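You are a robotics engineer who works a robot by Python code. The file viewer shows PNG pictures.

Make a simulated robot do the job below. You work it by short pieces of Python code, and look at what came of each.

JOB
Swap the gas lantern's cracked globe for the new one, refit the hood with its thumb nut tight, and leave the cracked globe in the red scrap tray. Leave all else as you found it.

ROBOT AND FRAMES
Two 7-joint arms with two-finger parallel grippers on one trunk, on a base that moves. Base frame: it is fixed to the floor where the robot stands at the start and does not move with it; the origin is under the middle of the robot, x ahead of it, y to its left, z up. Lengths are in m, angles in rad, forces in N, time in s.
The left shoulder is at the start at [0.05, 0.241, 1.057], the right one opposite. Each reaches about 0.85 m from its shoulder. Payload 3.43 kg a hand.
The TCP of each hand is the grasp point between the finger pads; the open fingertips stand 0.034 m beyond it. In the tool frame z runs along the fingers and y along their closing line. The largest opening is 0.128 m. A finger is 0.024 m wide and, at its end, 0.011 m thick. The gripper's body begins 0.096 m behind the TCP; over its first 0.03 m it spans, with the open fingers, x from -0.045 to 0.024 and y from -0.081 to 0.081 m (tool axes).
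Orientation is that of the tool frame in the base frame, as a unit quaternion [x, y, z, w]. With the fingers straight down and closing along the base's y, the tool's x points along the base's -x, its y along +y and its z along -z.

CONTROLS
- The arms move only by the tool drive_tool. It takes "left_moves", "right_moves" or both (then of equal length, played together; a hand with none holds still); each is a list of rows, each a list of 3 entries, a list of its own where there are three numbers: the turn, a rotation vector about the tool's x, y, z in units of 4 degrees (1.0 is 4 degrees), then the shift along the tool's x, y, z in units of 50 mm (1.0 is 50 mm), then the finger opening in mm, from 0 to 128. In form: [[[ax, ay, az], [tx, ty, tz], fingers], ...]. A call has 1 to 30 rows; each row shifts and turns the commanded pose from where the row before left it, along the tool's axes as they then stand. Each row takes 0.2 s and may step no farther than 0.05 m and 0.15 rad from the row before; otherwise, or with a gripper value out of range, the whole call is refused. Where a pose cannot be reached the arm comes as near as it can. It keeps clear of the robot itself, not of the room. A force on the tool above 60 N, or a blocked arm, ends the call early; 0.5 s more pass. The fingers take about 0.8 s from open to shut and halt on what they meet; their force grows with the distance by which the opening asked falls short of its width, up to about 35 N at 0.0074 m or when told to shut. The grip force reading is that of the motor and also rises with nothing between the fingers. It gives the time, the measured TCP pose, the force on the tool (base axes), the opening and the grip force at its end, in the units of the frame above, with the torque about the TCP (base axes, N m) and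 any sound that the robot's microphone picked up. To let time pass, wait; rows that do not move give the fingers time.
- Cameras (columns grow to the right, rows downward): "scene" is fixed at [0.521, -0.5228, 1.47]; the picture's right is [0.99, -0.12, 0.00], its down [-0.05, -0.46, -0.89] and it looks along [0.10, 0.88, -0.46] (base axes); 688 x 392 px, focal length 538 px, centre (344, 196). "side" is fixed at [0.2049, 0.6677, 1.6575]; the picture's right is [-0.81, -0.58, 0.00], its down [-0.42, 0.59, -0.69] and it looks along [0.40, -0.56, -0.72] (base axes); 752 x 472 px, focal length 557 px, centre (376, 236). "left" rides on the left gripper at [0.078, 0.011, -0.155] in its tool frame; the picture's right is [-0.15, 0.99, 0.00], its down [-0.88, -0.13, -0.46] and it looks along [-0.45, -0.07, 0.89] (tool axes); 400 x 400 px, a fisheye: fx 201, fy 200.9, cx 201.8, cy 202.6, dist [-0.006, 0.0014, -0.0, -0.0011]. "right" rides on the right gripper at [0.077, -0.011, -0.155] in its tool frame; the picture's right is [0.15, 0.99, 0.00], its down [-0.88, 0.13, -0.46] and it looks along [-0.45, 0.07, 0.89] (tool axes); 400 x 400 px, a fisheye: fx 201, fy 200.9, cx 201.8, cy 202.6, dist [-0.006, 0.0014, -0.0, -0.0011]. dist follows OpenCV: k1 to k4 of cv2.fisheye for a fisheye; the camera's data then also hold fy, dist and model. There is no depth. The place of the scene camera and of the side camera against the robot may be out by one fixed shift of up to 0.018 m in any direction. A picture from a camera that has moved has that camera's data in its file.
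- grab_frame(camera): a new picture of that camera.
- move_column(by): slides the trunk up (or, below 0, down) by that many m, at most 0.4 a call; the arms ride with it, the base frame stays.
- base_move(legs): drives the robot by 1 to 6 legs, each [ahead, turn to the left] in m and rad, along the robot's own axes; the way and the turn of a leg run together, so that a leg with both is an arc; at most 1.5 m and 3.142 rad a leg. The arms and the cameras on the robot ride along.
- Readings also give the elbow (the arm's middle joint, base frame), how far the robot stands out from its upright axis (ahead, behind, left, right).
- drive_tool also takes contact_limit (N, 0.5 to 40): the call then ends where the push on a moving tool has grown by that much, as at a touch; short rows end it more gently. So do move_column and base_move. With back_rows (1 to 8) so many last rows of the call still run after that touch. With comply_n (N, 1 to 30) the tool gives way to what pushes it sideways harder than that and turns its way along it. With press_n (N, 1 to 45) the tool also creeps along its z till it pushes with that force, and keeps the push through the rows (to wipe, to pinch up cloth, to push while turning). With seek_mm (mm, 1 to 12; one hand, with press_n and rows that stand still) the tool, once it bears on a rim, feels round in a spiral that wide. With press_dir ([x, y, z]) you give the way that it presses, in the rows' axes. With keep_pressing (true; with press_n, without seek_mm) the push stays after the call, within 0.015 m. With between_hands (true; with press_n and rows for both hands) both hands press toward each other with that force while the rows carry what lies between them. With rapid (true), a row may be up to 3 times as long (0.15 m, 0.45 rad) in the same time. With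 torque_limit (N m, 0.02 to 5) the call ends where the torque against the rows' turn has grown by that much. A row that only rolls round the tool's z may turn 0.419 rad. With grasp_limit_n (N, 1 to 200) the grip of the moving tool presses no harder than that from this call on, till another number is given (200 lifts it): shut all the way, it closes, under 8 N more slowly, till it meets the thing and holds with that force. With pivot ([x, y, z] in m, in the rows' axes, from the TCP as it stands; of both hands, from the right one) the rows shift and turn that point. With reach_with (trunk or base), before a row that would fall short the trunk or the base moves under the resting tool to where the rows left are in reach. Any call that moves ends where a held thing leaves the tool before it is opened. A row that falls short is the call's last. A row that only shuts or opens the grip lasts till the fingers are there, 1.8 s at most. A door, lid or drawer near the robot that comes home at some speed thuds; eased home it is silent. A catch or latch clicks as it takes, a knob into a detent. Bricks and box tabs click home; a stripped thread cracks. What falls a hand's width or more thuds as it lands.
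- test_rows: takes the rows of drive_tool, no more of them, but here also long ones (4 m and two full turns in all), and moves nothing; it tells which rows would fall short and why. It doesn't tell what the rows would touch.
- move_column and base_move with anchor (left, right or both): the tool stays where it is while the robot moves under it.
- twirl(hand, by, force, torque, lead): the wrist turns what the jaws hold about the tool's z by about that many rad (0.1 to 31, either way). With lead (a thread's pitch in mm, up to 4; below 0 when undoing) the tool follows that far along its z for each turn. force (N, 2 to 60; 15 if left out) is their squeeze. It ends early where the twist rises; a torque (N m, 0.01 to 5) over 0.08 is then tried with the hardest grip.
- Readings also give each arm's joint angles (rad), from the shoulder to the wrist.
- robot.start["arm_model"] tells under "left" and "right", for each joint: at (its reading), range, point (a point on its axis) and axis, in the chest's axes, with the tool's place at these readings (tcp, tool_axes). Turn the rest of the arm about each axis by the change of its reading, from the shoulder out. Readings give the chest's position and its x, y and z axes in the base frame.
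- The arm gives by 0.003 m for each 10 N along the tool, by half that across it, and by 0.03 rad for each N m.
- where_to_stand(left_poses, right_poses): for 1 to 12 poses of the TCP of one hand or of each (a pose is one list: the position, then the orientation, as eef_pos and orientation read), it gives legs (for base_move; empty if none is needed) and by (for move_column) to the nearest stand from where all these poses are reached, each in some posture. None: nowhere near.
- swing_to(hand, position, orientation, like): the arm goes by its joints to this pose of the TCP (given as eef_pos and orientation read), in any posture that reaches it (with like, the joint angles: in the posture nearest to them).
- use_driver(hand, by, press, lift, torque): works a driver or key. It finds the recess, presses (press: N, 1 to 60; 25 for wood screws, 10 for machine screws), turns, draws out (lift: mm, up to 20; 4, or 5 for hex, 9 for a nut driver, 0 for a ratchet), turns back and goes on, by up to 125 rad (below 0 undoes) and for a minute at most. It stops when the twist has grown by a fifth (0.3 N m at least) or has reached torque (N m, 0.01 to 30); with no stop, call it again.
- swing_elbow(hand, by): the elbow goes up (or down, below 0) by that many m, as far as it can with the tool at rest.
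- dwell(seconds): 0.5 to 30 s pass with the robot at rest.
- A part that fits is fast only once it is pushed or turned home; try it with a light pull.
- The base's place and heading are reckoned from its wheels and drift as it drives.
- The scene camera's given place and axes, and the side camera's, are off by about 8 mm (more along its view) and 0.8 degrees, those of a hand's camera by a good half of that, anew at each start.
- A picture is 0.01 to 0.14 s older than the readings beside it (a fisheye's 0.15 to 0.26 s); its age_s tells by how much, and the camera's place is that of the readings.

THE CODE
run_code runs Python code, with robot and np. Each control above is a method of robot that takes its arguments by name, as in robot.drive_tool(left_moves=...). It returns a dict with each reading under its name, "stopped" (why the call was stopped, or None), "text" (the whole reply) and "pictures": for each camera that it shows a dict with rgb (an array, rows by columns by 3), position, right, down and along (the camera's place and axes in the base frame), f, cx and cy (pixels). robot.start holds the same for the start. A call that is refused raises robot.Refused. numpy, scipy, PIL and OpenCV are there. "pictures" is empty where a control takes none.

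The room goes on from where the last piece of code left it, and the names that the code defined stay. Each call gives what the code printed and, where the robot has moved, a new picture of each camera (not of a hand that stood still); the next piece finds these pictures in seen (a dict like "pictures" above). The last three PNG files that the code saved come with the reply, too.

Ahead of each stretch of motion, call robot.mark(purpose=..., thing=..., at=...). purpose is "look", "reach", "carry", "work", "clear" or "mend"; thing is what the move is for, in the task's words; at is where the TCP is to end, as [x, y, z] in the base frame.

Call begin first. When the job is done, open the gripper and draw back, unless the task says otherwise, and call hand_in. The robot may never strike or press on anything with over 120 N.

Request:
begin()

```text
The code runs in /workdir/runs/start0.
t: 0.0
left_eef_pos: [0.3463, 0.272, 1.2035]
left_orientation: [0.001, 1.0, 0.0, 0.0]
left_contact_force: [-0.3, 0.7, 0.2]
left_wrist_torque: [-0.01, 0.03, 0.0]
left_finger_gap: 0.1281
left_grasp_force: 0.1
left_joint angles: [-0.218, 2.494, 0.855, 1.445, -0.641, 1.979, -2.534]
left_elbow: [0.1191, 0.4167, 1.3027]
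right_eef_pos: [0.3616, -0.0897, 1.2487]
right_orientation: [0.001, 1.0, 0.002, 0.001]
right_contact_force: [0.3, -0.5, 0.2]
right_wrist_torque: [-0.01, -0.01, -0.05]
right_finger_gap: 0.1281
right_grasp_force: 0.2
right_joint angles: [2.766, 0.162, -2.093, 1.031, -0.447, 2.011, -2.335]
right_elbow: [0.1747, -0.2728, 1.3441]
trunk travel left (down, up): [-0.229, 0.172]
robot x, y, heading: [-0.0042, -0.0008, -0.001]
stands out: [0.41, 0.28, 0.49, 0.349]
chest position: [0.0002, 0.0001, 1.0578]
chest axes: [[1.0, 0.0, 0.0], [0.0, 1.0, 0.0], [0.0, 0.0, 1.0]]
at 0 s; pictures: scene, right, left, side
```

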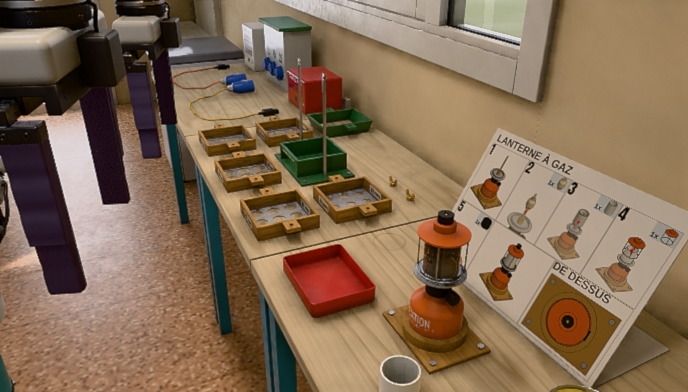

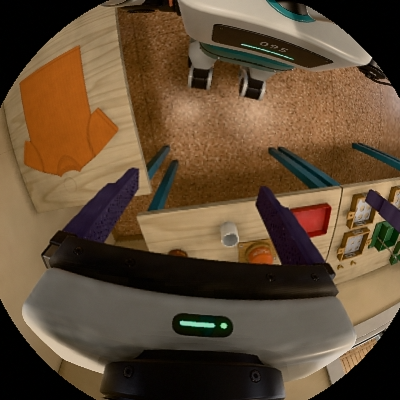

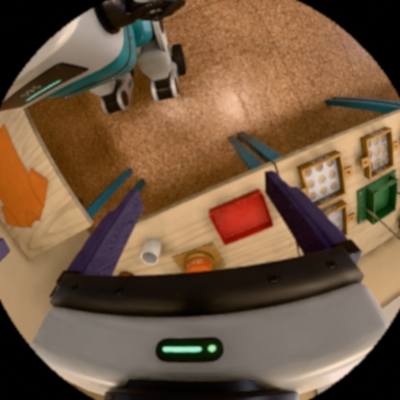

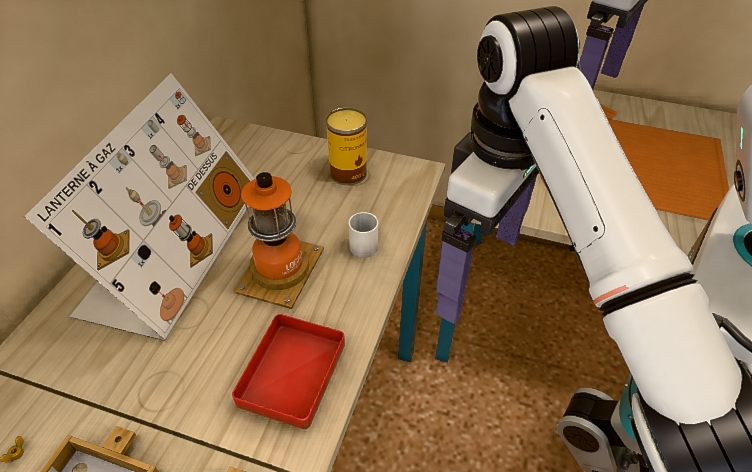

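```python
from PIL import Image
import numpy as np, cv2, json
P=robot.start['pictures']
for k,v in P.items():
    print(k,{a:(np.round(b,4).tolist() if a!='rgb' and not isinstance(b,str) else (b.shape if a=='rgb' else b)) for a,b in v.items()})
def crop(img,box,s,name):
    im=Image.fromarray(np.asarray(img).astype(np.uint8)).crop(box)
    im=im.resize((int(im.width*s),int(im.height*s)),Image.BICUBIC); im.save(name)
crop(P['scene']['rgb'],(360,110,688,392),4,'a.png')
crop(P['side']['rgb'],(10,60,260,350),4,'b.png')
crop(P['side']['rgb'],(220,150,400,320),6,'c.png')
print(robot.start.keys())
print(robot.start['arm_model'])
```

```text
scene {'position': [0.521, -0.5228, 1.47], 'right': [0.9933, -0.1155, 0.0], 'down': [-0.0535, -0.4605, -0.8861], 'along': [0.1023, 0.8801, -0.4636], 'f': 538.5, 'cx': 344.0, 'cy': 196.0, 'age_s': 0.039, 'rgb': (392, 688, 3)}
right {'position': [0.2848, -0.1016, 1.4047], 'right': [-0.1447, 0.9894, 0.0029], 'down': [0.8806, 0.1274, 0.4564], 'along': [0.4512, 0.0686, -0.8897], 'f': 201.0, 'cx': 201.8, 'cy': 202.6, 'fy': 200.9, 'dist': [-0.006, 0.0014, -0.0, -0.0011], 'model': 'fisheye', 'age_s': 0.192, 'rgb': (400, 400, 3)}
left {'position': [0.2686, 0.2848, 1.3566], 'right': [0.1442, 0.9895, 0.0007], 'down': [0.8811, -0.1287, 0.4551], 'along': [0.4504, -0.0649, -0.8905], 'f': 201.0, 'cx': 201.8, 'cy': 202.6, 'fy': 200.9, 'dist': [-0.006, 0.0014, -0.0, -0.0011], 'model': 'fisheye', 'age_s': 0.184, 'rgb': (400, 400, 3)}
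side {'position': [0.2049, 0.6677, 1.6575], 'right': [-0.8129, -0.5823, 0.0], 'down': [-0.4194, 0.5854, -0.6938], 'along': [0.404, -0.564, -0.7202], 'f': 556.9, 'cx': 376.0, 'cy': 236.0, 'age_s': 0.026, 'rgb': (472, 752, 3)}
dict_keys(['stopped', 'text', 't', 'left_eef_pos', 'left_orientation', 'left_contact_force', 'left_wrist_torque', 'left_finger_gap', 'left_grasp_force', 'left_joint angles', 'left_elbow', 'right_eef_pos', 'right_orientation', 'right_contact_force', 'right_wrist_torque', 'right_finger_gap', 'right_grasp_force', 'right_joint angles', 'right_elbow', 'trunk travel left (down, up)', 'robot x, y, heading', 'stands out', 'chest position', 'chest axes', 'pictures', 'arm_model'])
{'left': {'at': [-0.21782, 2.49477, 0.85608, 1.44583, -0.64106, 1.97955, -2.53509], 'range': [[-1.15192, 2.96706], [-0.40143, 2.56563], [-2.56563, 2.56563], [0.03491, 2.51327], [-2.86234, 2.86234], [-2.00713, 2.00713], [-3.00197, 3.00197]], 'point': [[0.05, 0.1768, 0.0], [0.05, 0.2412, 0.0], [0.066, 0.2972, 0.0725], [0.1182, 0.4159, 0.2476], [0.1922, 0.3792, 0.3005], [0.346, 0.2725, 0.3816], [0.346, 0.2725, 0.3266]], 'axis': [[0.0, -1.0, 0.0], [0.9764, 0.0, -0.2161], [-0.1725, -0.6026, -0.7792], [0.6521, 0.523, -0.5488], [-0.754, 0.5229, -0.3975], [0.5699, 0.8217, 0.0], [-0.0001, 0.0001, 1.0]], 'slides': [False, False, False, False, False, False, False], 'tcp': [0.346, 0.2725, 0.1456], 'tool_axes': [[-1.0, -0.0002, -0.0001], [-0.0002, 1.0, -0.0001], [0.0001, -0.0001, -1.0]]}, 'right': {'at': [2.766, 0.16162, -2.09282, 1.03132, -0.4475, 2.00992, -2.33595], 'range': [[-1.15192, 2.96706], [-0.40143, 2.56563], [-2.56563, 2.56563], [0.03491, 2.51327], [-2.86234, 2.86234], [-2.00713, 2.00713], [-3.00197, 3.00197]], 'point': [[0.05, -0.1767, 0.0], [0.05, -0.2411, 0.0], [0.0837, -0.2561, 0.0854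], [0.1725, -0.2739, 0.2836], [0.2337, -0.2229, 0.3408], [0.3618, -0.0901, 0.4277], [0.3618, -0.09, 0.3727]], 'axis': [[0.0, -1.0, 0.0], [0.9303, 0.0, -0.3668], [0.362, -0.1609, 0.9182], [-0.7769, 0.4922, 0.3926], [0.6279, 0.6514, 0.426], [-0.7203, 0.6936, 0.0012], [-0.0002, 0.0015, -1.0]], 'slides': [False, False, False, False, False, False, False], 'tcp': [0.3618, -0.0897, 0.1917], 'tool_axes': [[-1.0, 0.0014, 0.0002], [0.0014, 1.0, 0.0015], [-0.0002, 0.0015, -1.0]]}}
at 0 s; pictures: a.png, b.png, c.png
```

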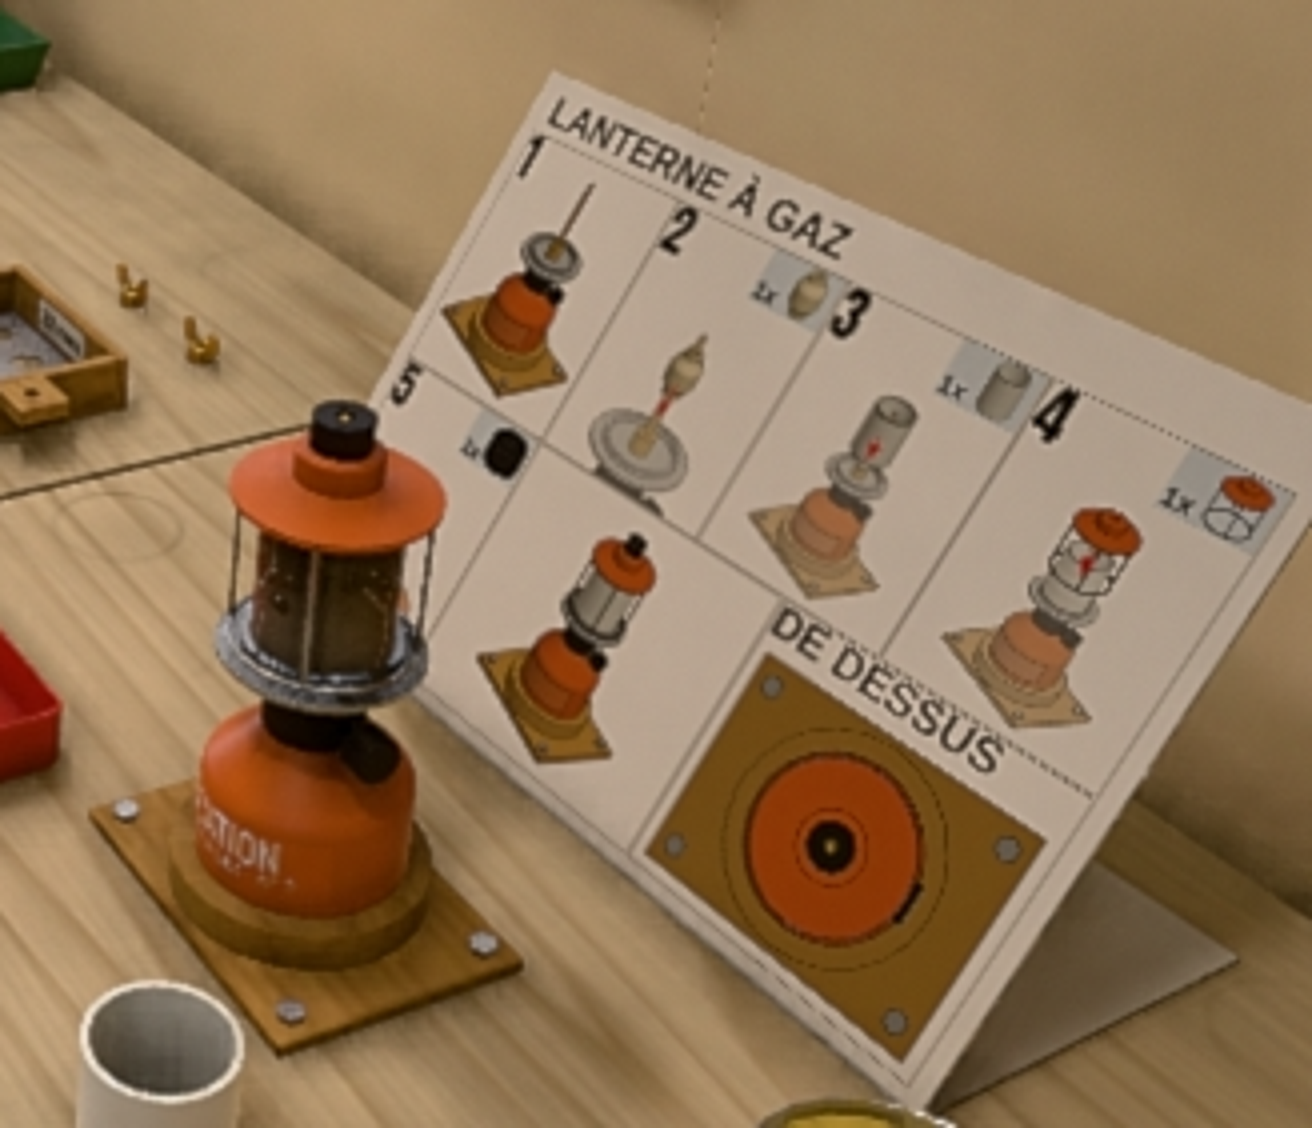

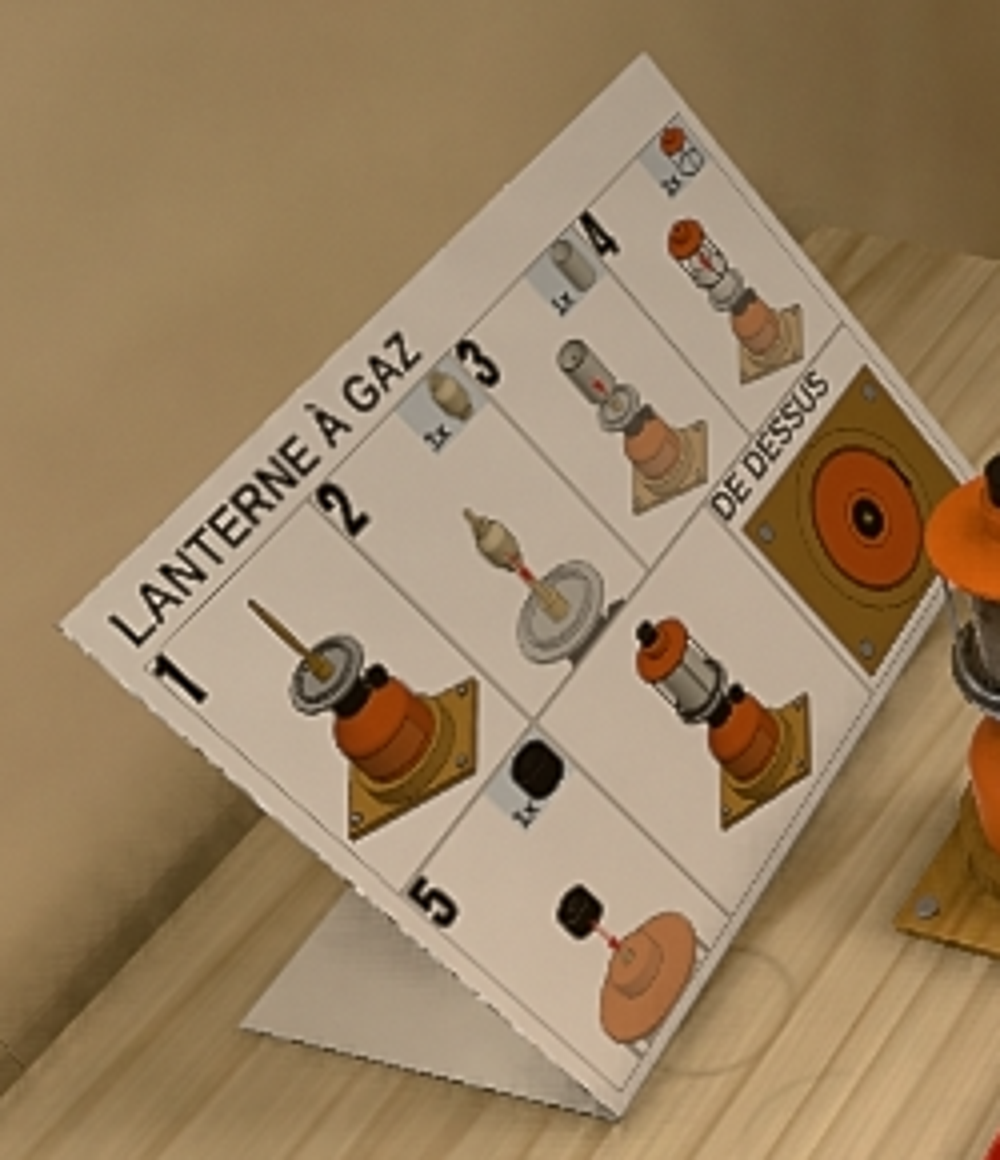

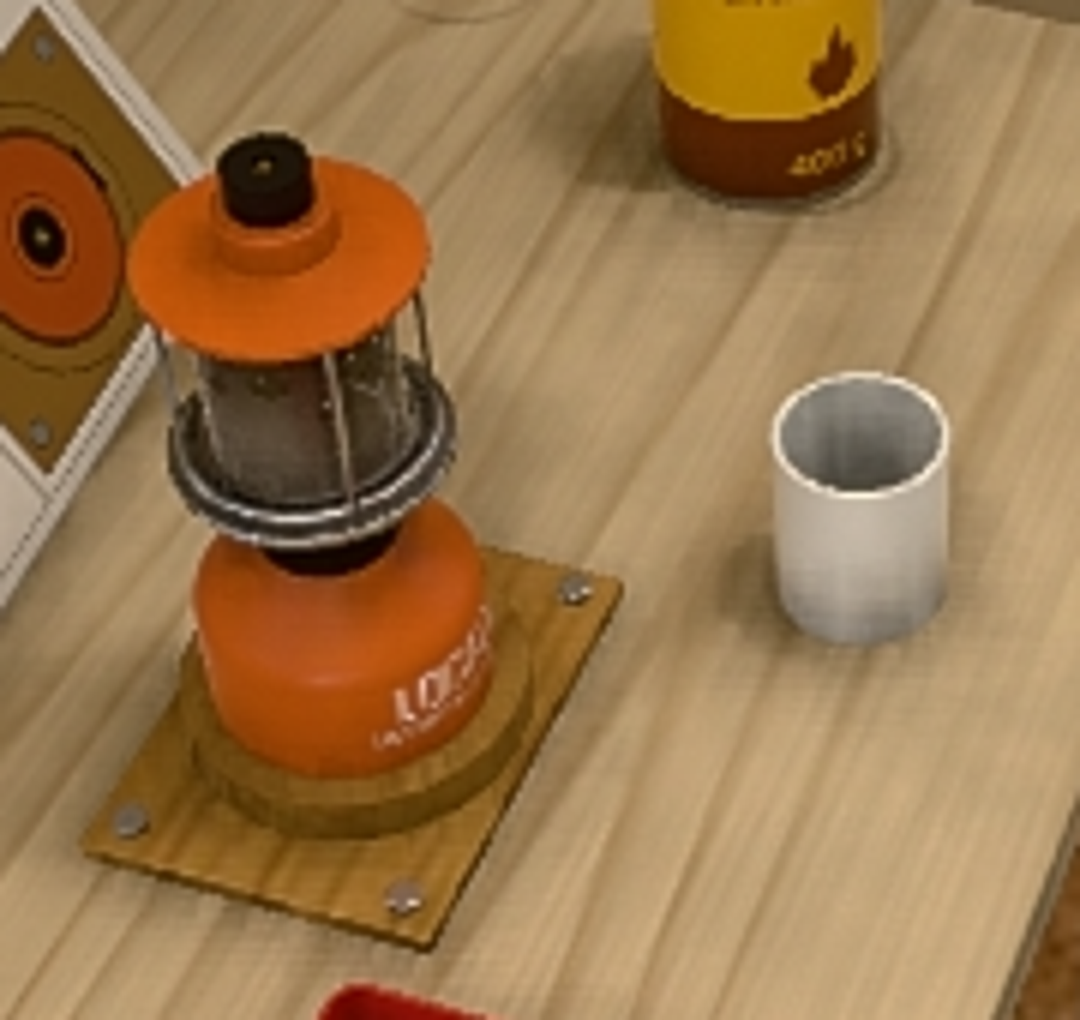

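```python
from scipy.spatial.transform import Rotation as R
from scipy.optimize import least_squares
def ray(c,u,v):
    if c.get('model')=='fisheye':
        K=np.array([[c['f'],0,c['cx']],[0,c['fy'],c['cy']],[0,0,1.]])
        x=(u-c['cx'])/c['f']; y=(v-c['cy'])/c['fy']; td=np.hypot(x,y); th=td
        k=c['dist']
        for i in range(20):
            th=td/(1+k[0]*th**2+k[1]*th**4+k[2]*th**6+k[3]*th**8)
        d=np.array([x/td*np.sin(th),y/td*np.sin(th),np.cos(th)]) if td>1e-9 else np.array([0,0,1.])
    else:
        d=np.array([(u-c['cx'])/c['f'],(v-c['cy'])/c['f'],1.])
    w=d[0]*np.array(c['right'])+d[1]*np.array(c['down'])+d[2]*np.array(c['along'])
    return np.array(c['position'],float),w/np.linalg.norm(w)
def proj(c,p):
    p=np.atleast_2d(p)-np.array(c['position'])
    x=p@np.array(c['right']);y=p@np.array(c['down']);z=p@np.array(c['along'])
    if c.get('model')=='fisheye':
        r=np.hypot(x,y);th=np.arctan2(r,z);k=c['dist']
        td=th*(1+k[0]*th**2+k[1]*th**4+k[2]*th**6+k[3]*th**8)
        return np.stack([c['cx']+c['f']*td*x/r,c['cy']+c['fy']*td*y/r],-1).squeeze()
    return np.stack([c['cx']+c['f']*x/z,c['cy']+c['f']*y/z],-1).squeeze()
def tri(*obs):
    A=np.zeros((3,3));b=np.zeros(3);rs=[]
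    for c,u,v in obs:
        o,d=ray(c,u,v);M=np.eye(3)-np.outer(d,d);A+=M;b+=M@o;rs.append((o,M))
    p=np.linalg.solve(A,b)
    return p,[round(float(np.linalg.norm(M@(p-o))),4) for o,M in rs]
def onz(c,u,v,z):
    o,d=ray(c,u,v);return o+d*(z-o[2])/d[2]
S,D=P['scene'],P['side']
def a_(x,y):return (S,360+x/4-.5,110+y/4-.5)
def c_(x,y):return (D,220+x/6-.5,150+y/6-.5)
pts={'nut':(a_(344,415),c_(263,167)),'newtop':(a_(161,1041),c_(860,433)),
'b1':(a_(125,808),c_(403,897)),'b2':(a_(290,1011),c_(574,589)),
'corner1':(a_(91,815),c_(432,940)),'corner2':(a_(279,1046),c_(622,582)),'hood':(a_(338,490),c_(279,258))}
for k,o in pts.items(): print(k,tri(*o))
crop(S['rgb'],(400,195,490,315),9,'a.png')
crop(D['rgb'],(230,165,320,265),10,'b.png')
crop(P['right']['rgb'],(130,190,340,290),5,'c.png')
```

```text
nut (array([0.76967491, 0.19599264, 1.05411118]), [0.0047, 0.0047])
newtop (array([0.67539305, 0.04512324, 0.88275404]), [0.0072, 0.0072])
b1 (array([0.70417973, 0.24580973, 0.82341918]), [0.0081, 0.0081])
b2 (array([0.74658267, 0.11370375, 0.82213375]), [0.0073, 0.0073])
corner1 (array([0.68930129, 0.2498732 , 0.8173169 ]), [0.0081, 0.0081])
corner2 (array([0.73822331, 0.09899199, 0.81828073]), [0.0071, 0.0071])
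hood (array([0.77038102, 0.19558806, 1.01969036]), [0.0049, 0.0049])
at 0 s; pictures: a.png, b.png, c.png
```

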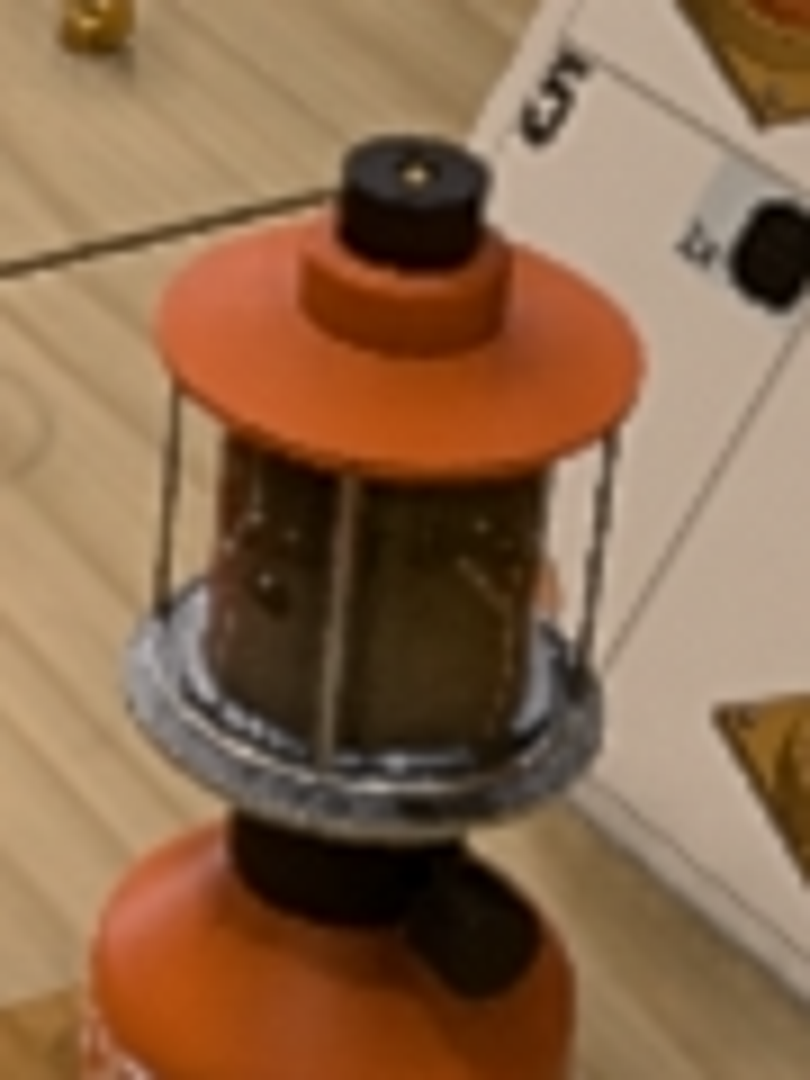

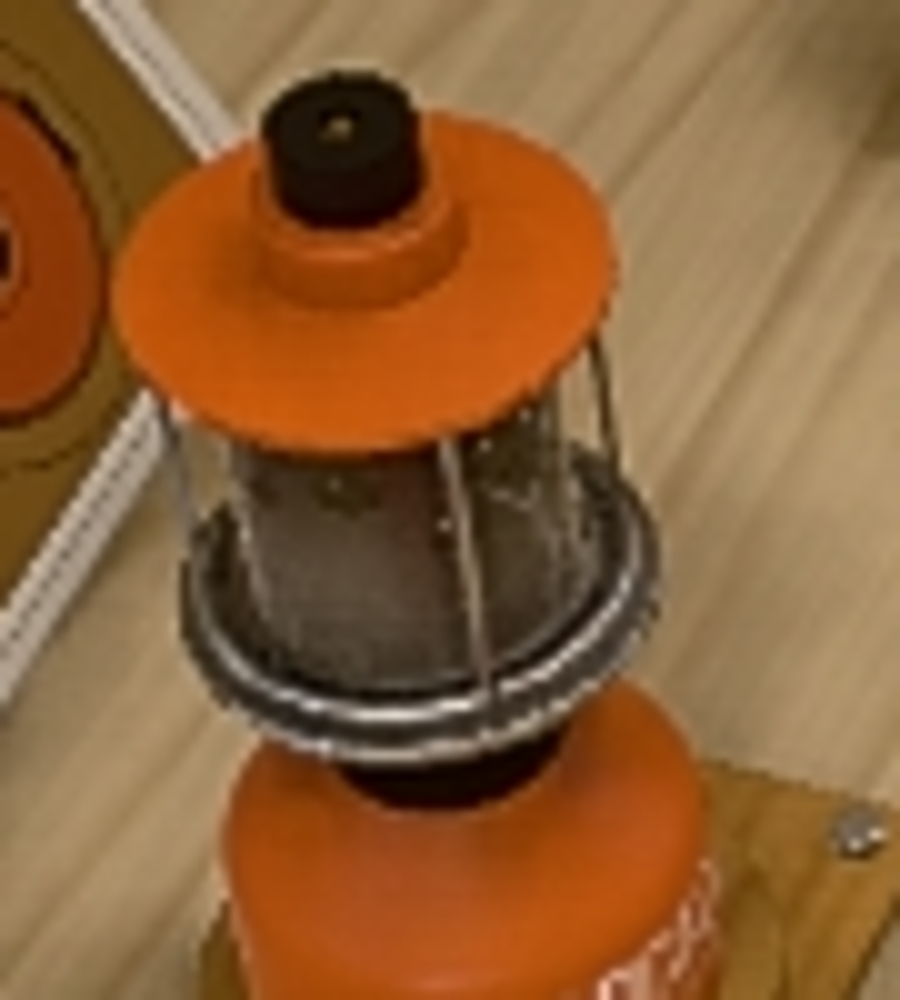

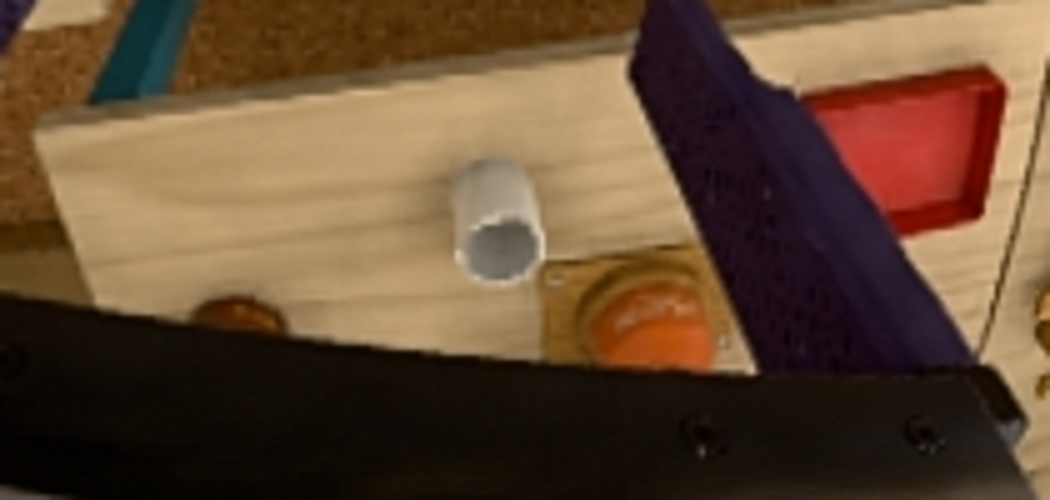

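```python
crop(P['left']['rgb'],(110,160,320,290),6,'a.png')
crop(S['rgb'],(230,180,500,392),5,'b.png')
crop(D['rgb'],(0,200,450,472),3,'c.png')
```

```text
at 0 s; pictures: a.png, b.png, c.png
```

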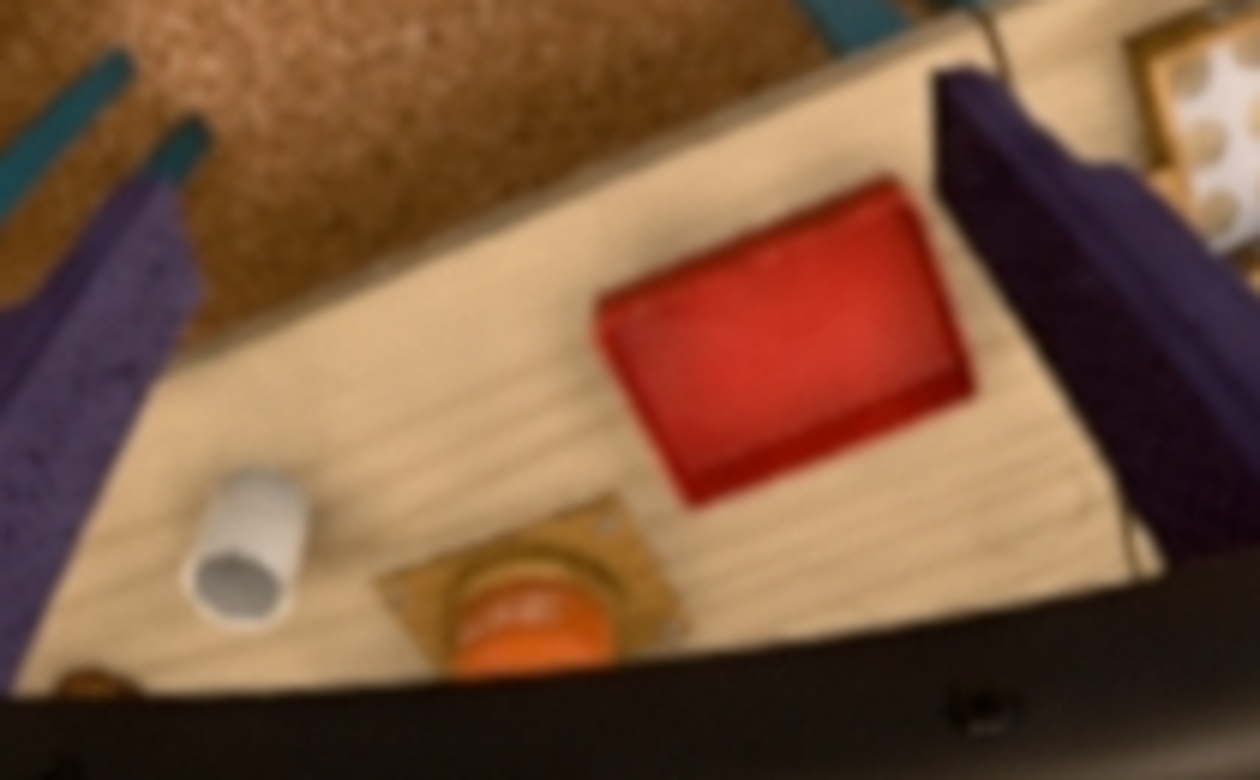

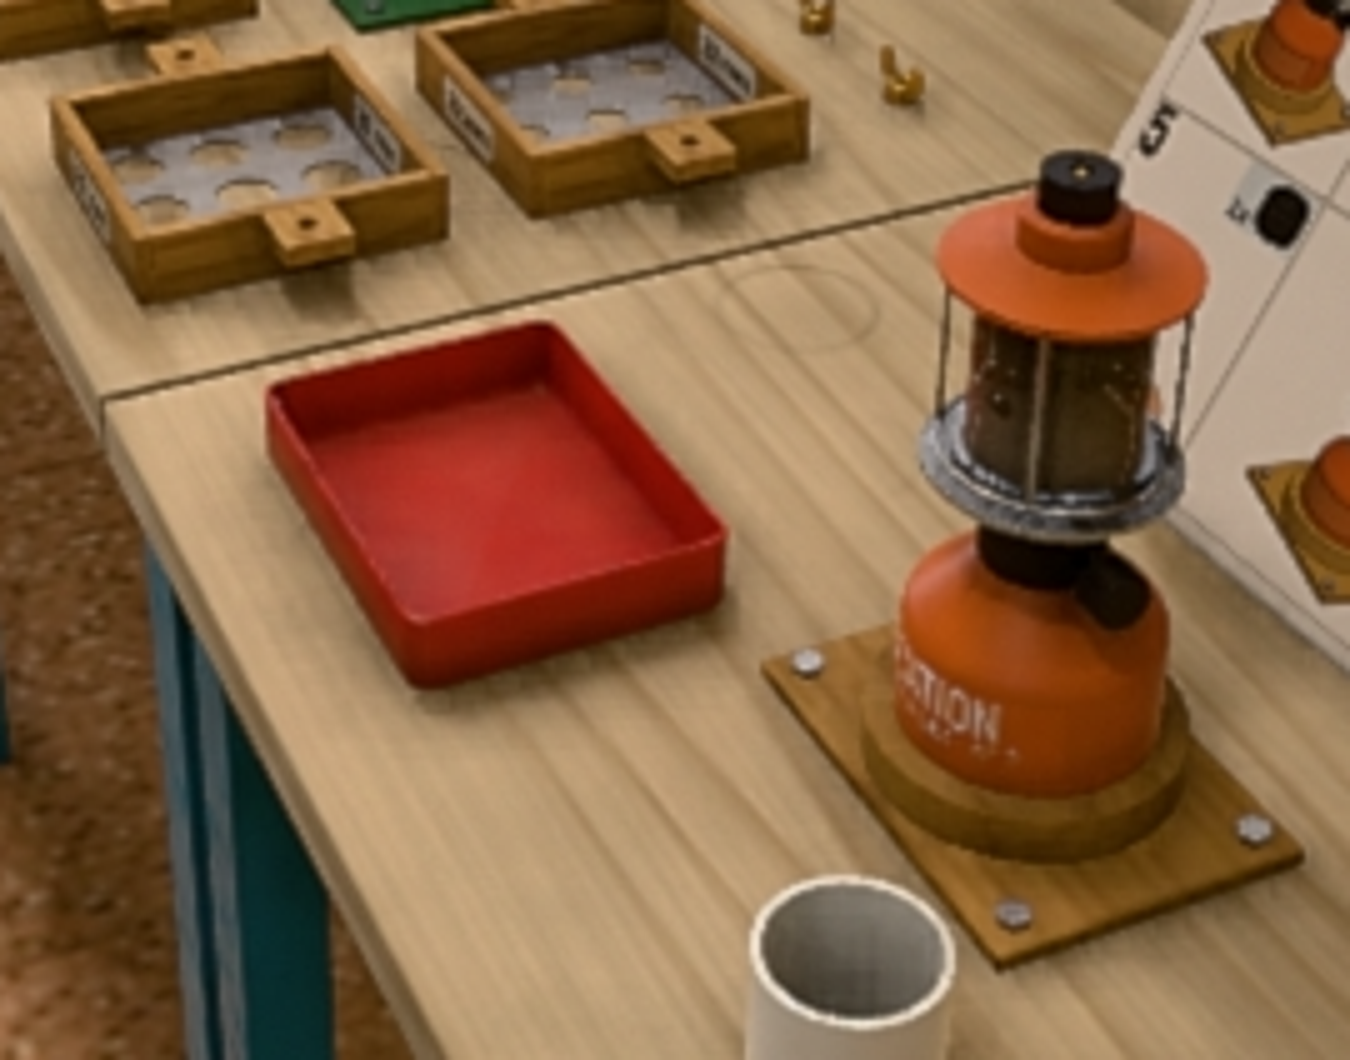

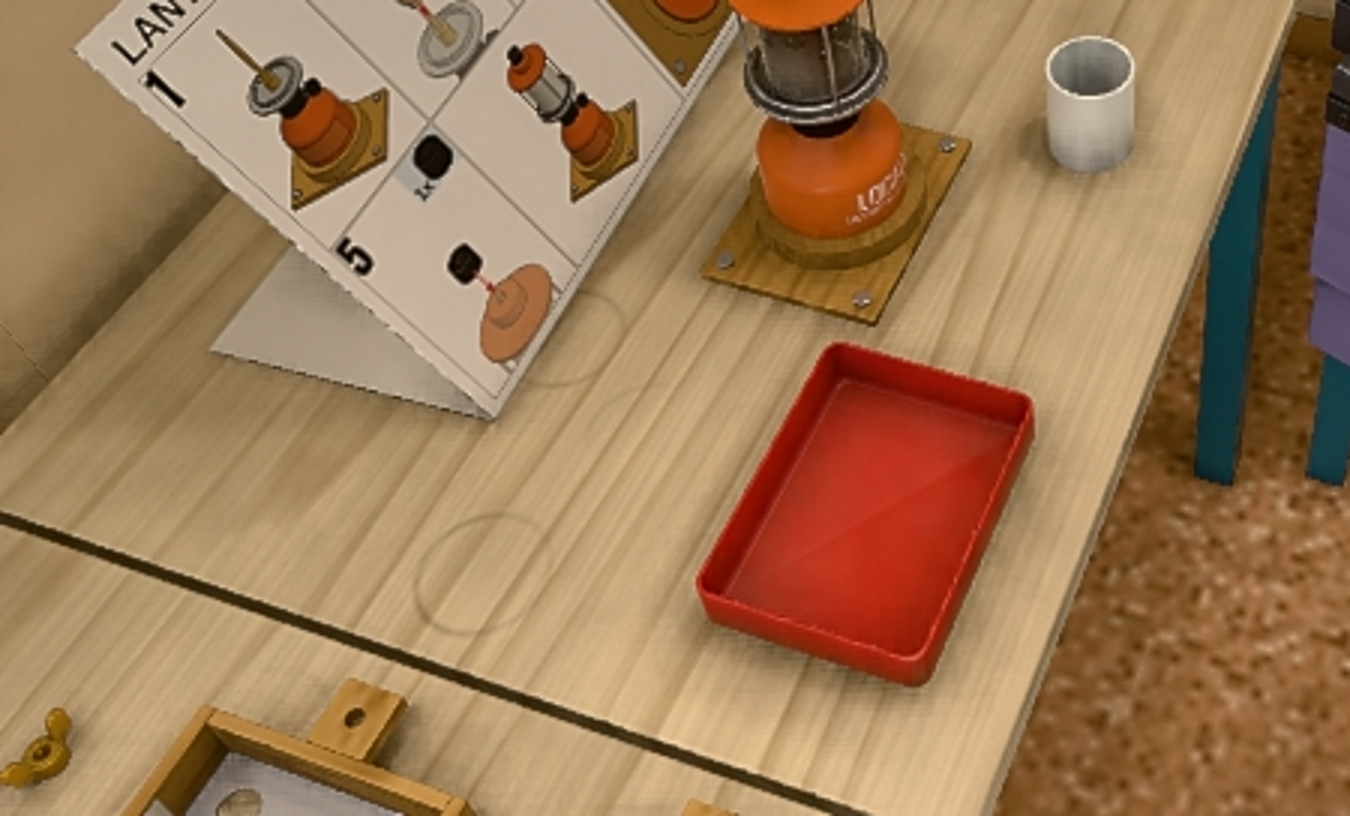

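```python
st=robot.start
def pose(r,h): return np.array(r[h+'_eef_pos']),R.from_quat(r[h+'_orientation'])
def tips(r,h):
    p,Q=pose(r,h);g=r[h+'_finger_gap']/2
    out=[]
    for s in(-1,1):
        for x in(-.012,.012):
            for y in(g,g+.011): out.append(p+Q.apply([x,s*y,.034]))
    return np.array(out)
from PIL import ImageDraw
def overlay(c,box,s,name,pts=(),lines=()):
    im=Image.fromarray(np.asarray(c['rgb']).astype(np.uint8)).crop(box)
    im=im.resize((int(im.width*s),int(im.height*s)),Image.BICUBIC);d=ImageDraw.Draw(im)
    for p in pts:
        u,v=proj(c,p);u=(u+.5-box[0])*s;v=(v+.5-box[1])*s
        d.ellipse([u-2,v-2,u+2,v+2],fill=(0,255,0))
    for L in lines:
        uv=(np.atleast_2d(proj(c,L))+.5-np.array(box[:2]))*s
        d.line([tuple(q) for q in uv],fill=(0,255,255),width=1)
    im.save(name)
T=np.vstack([tips(st,'left'),tips(st,'right')])
overlay(S,(0,100,200,320),5,'a.png',T)
overlay(D,(420,180,560,340),6,'b.png',T)
overlay(D,(560,20,660,120),8,'c.png',T)
print(proj(S,T),proj(D,T))
```

```text
[[170.91296769 152.7415914 ]
 [169.58551619 155.79616867]
 [153.54484443 153.49504201]
 [151.98999327 156.56907932]
 [184.21709695 122.12767373]
 [185.20203174 119.86125612]
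 [169.12109268 122.69983182]
 [170.27373529 120.42098579]
 [106.22123483 276.86901547]
 [102.3389117  285.30348018]
 [ 74.7369702  278.97212833]
 [ 70.10142946 287.50386213]
 [141.21750619 200.8385548 ]
 [143.55558178 195.75901469]
 [116.46878463 202.1645341 ]
 [119.2533873  197.03946023]] [[494.49406478 240.25569655]
 [498.68177404 234.94211602]
 [512.59662418 248.79689457]
 [516.67758854 243.32703276]
 [439.36465423 310.20672335]
 [434.00669582 317.00517609]
 [458.77044158 320.9420433 ]
 [453.52901019 327.96732039]
 [599.41647118  76.11225214]
 [601.96805892  73.11417355]
 [614.89536003  80.97769581]
 [617.36233813  77.90955238]
 [566.69441919 114.5601887 ]
 [563.59785817 118.198603  ]
 [583.22168508 120.36976725]
 [580.22080579 124.10191553]]
at 0 s; pictures: a.png, b.png, c.png
```

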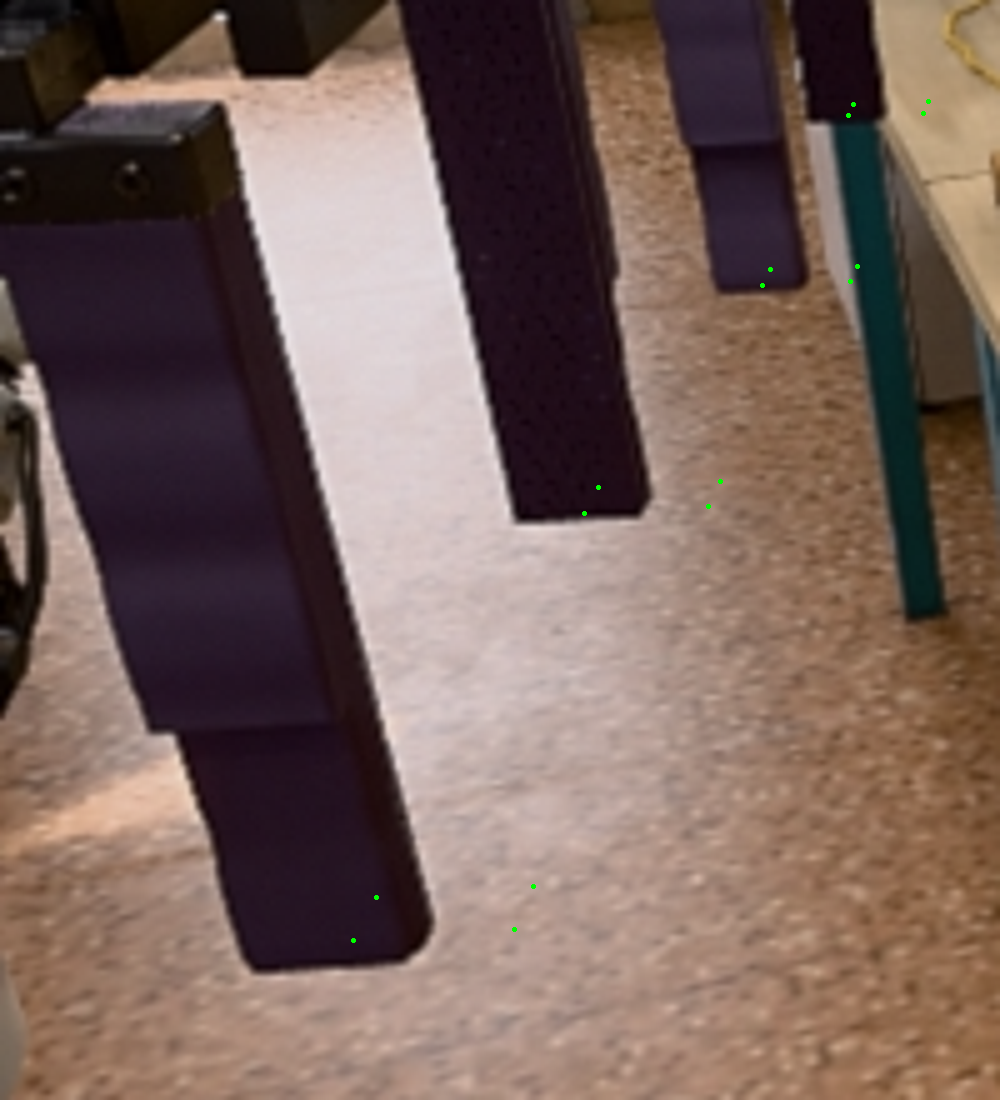

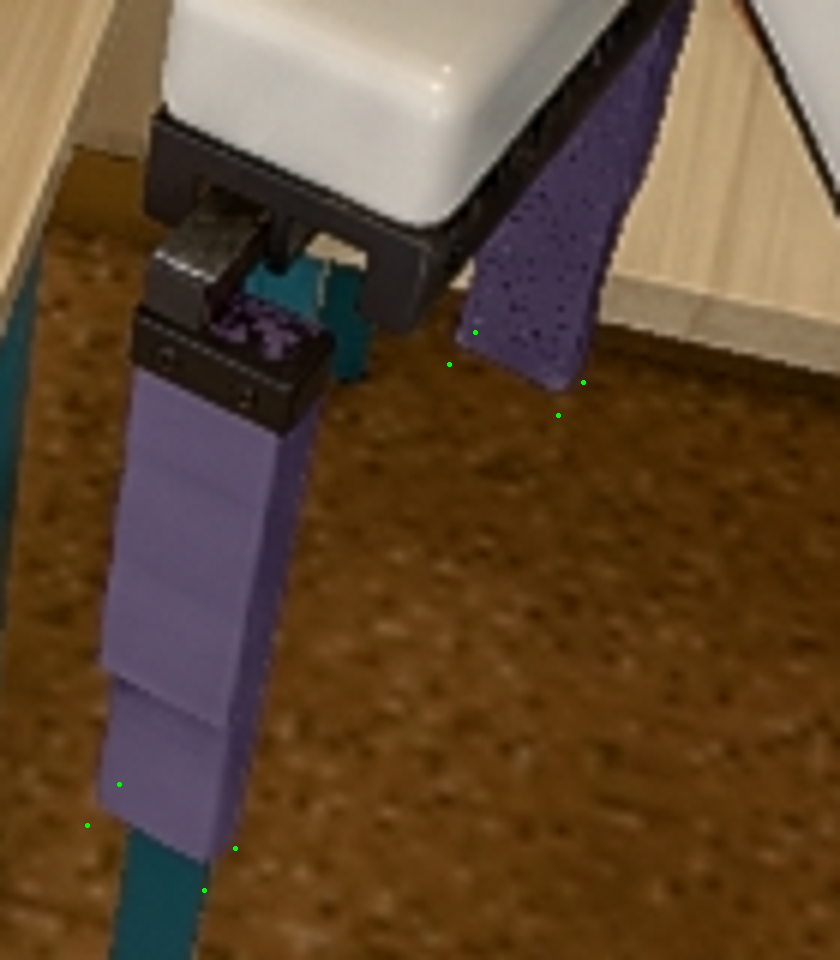

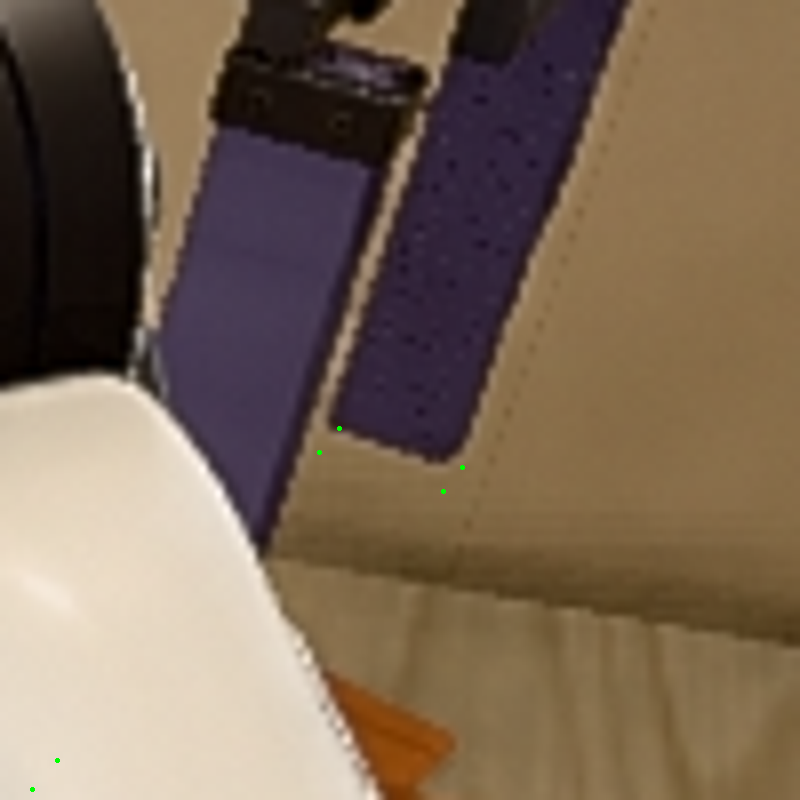

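```python
overlay(P['right'],(100,150,300,230),6,'a.png',tips(st,'right'))
overlay(P['left'],(100,150,300,230),6,'b.png',tips(st,'left'))
print(proj(P['right'],tips(st,'right')),proj(P['left'],tips(st,'left')))
crop(P['right']['rgb'],(210,180,400,290),7,'c.png')
```

```text
[[140.53385688 188.15258839]
 [130.84187162 186.92137695]
 [141.19626043 166.60922283]
 [131.08429969 165.51955158]
 [258.26320284 203.94371082]
 [267.33245551 205.22414837]
 [264.07111581 183.85770721]
 [273.41641152 185.47457976]] [[143.51445761 205.97511994]
 [134.40183408 207.19810182]
 [137.63097421 185.78426389]
 [128.23677094 187.3511401 ]
 [262.43059245 190.58257091]
 [272.24366122 189.35942158]
 [261.89173658 168.87271362]
 [272.14229652 167.79200581]]
at 0 s; pictures: a.png, b.png, c.png
```

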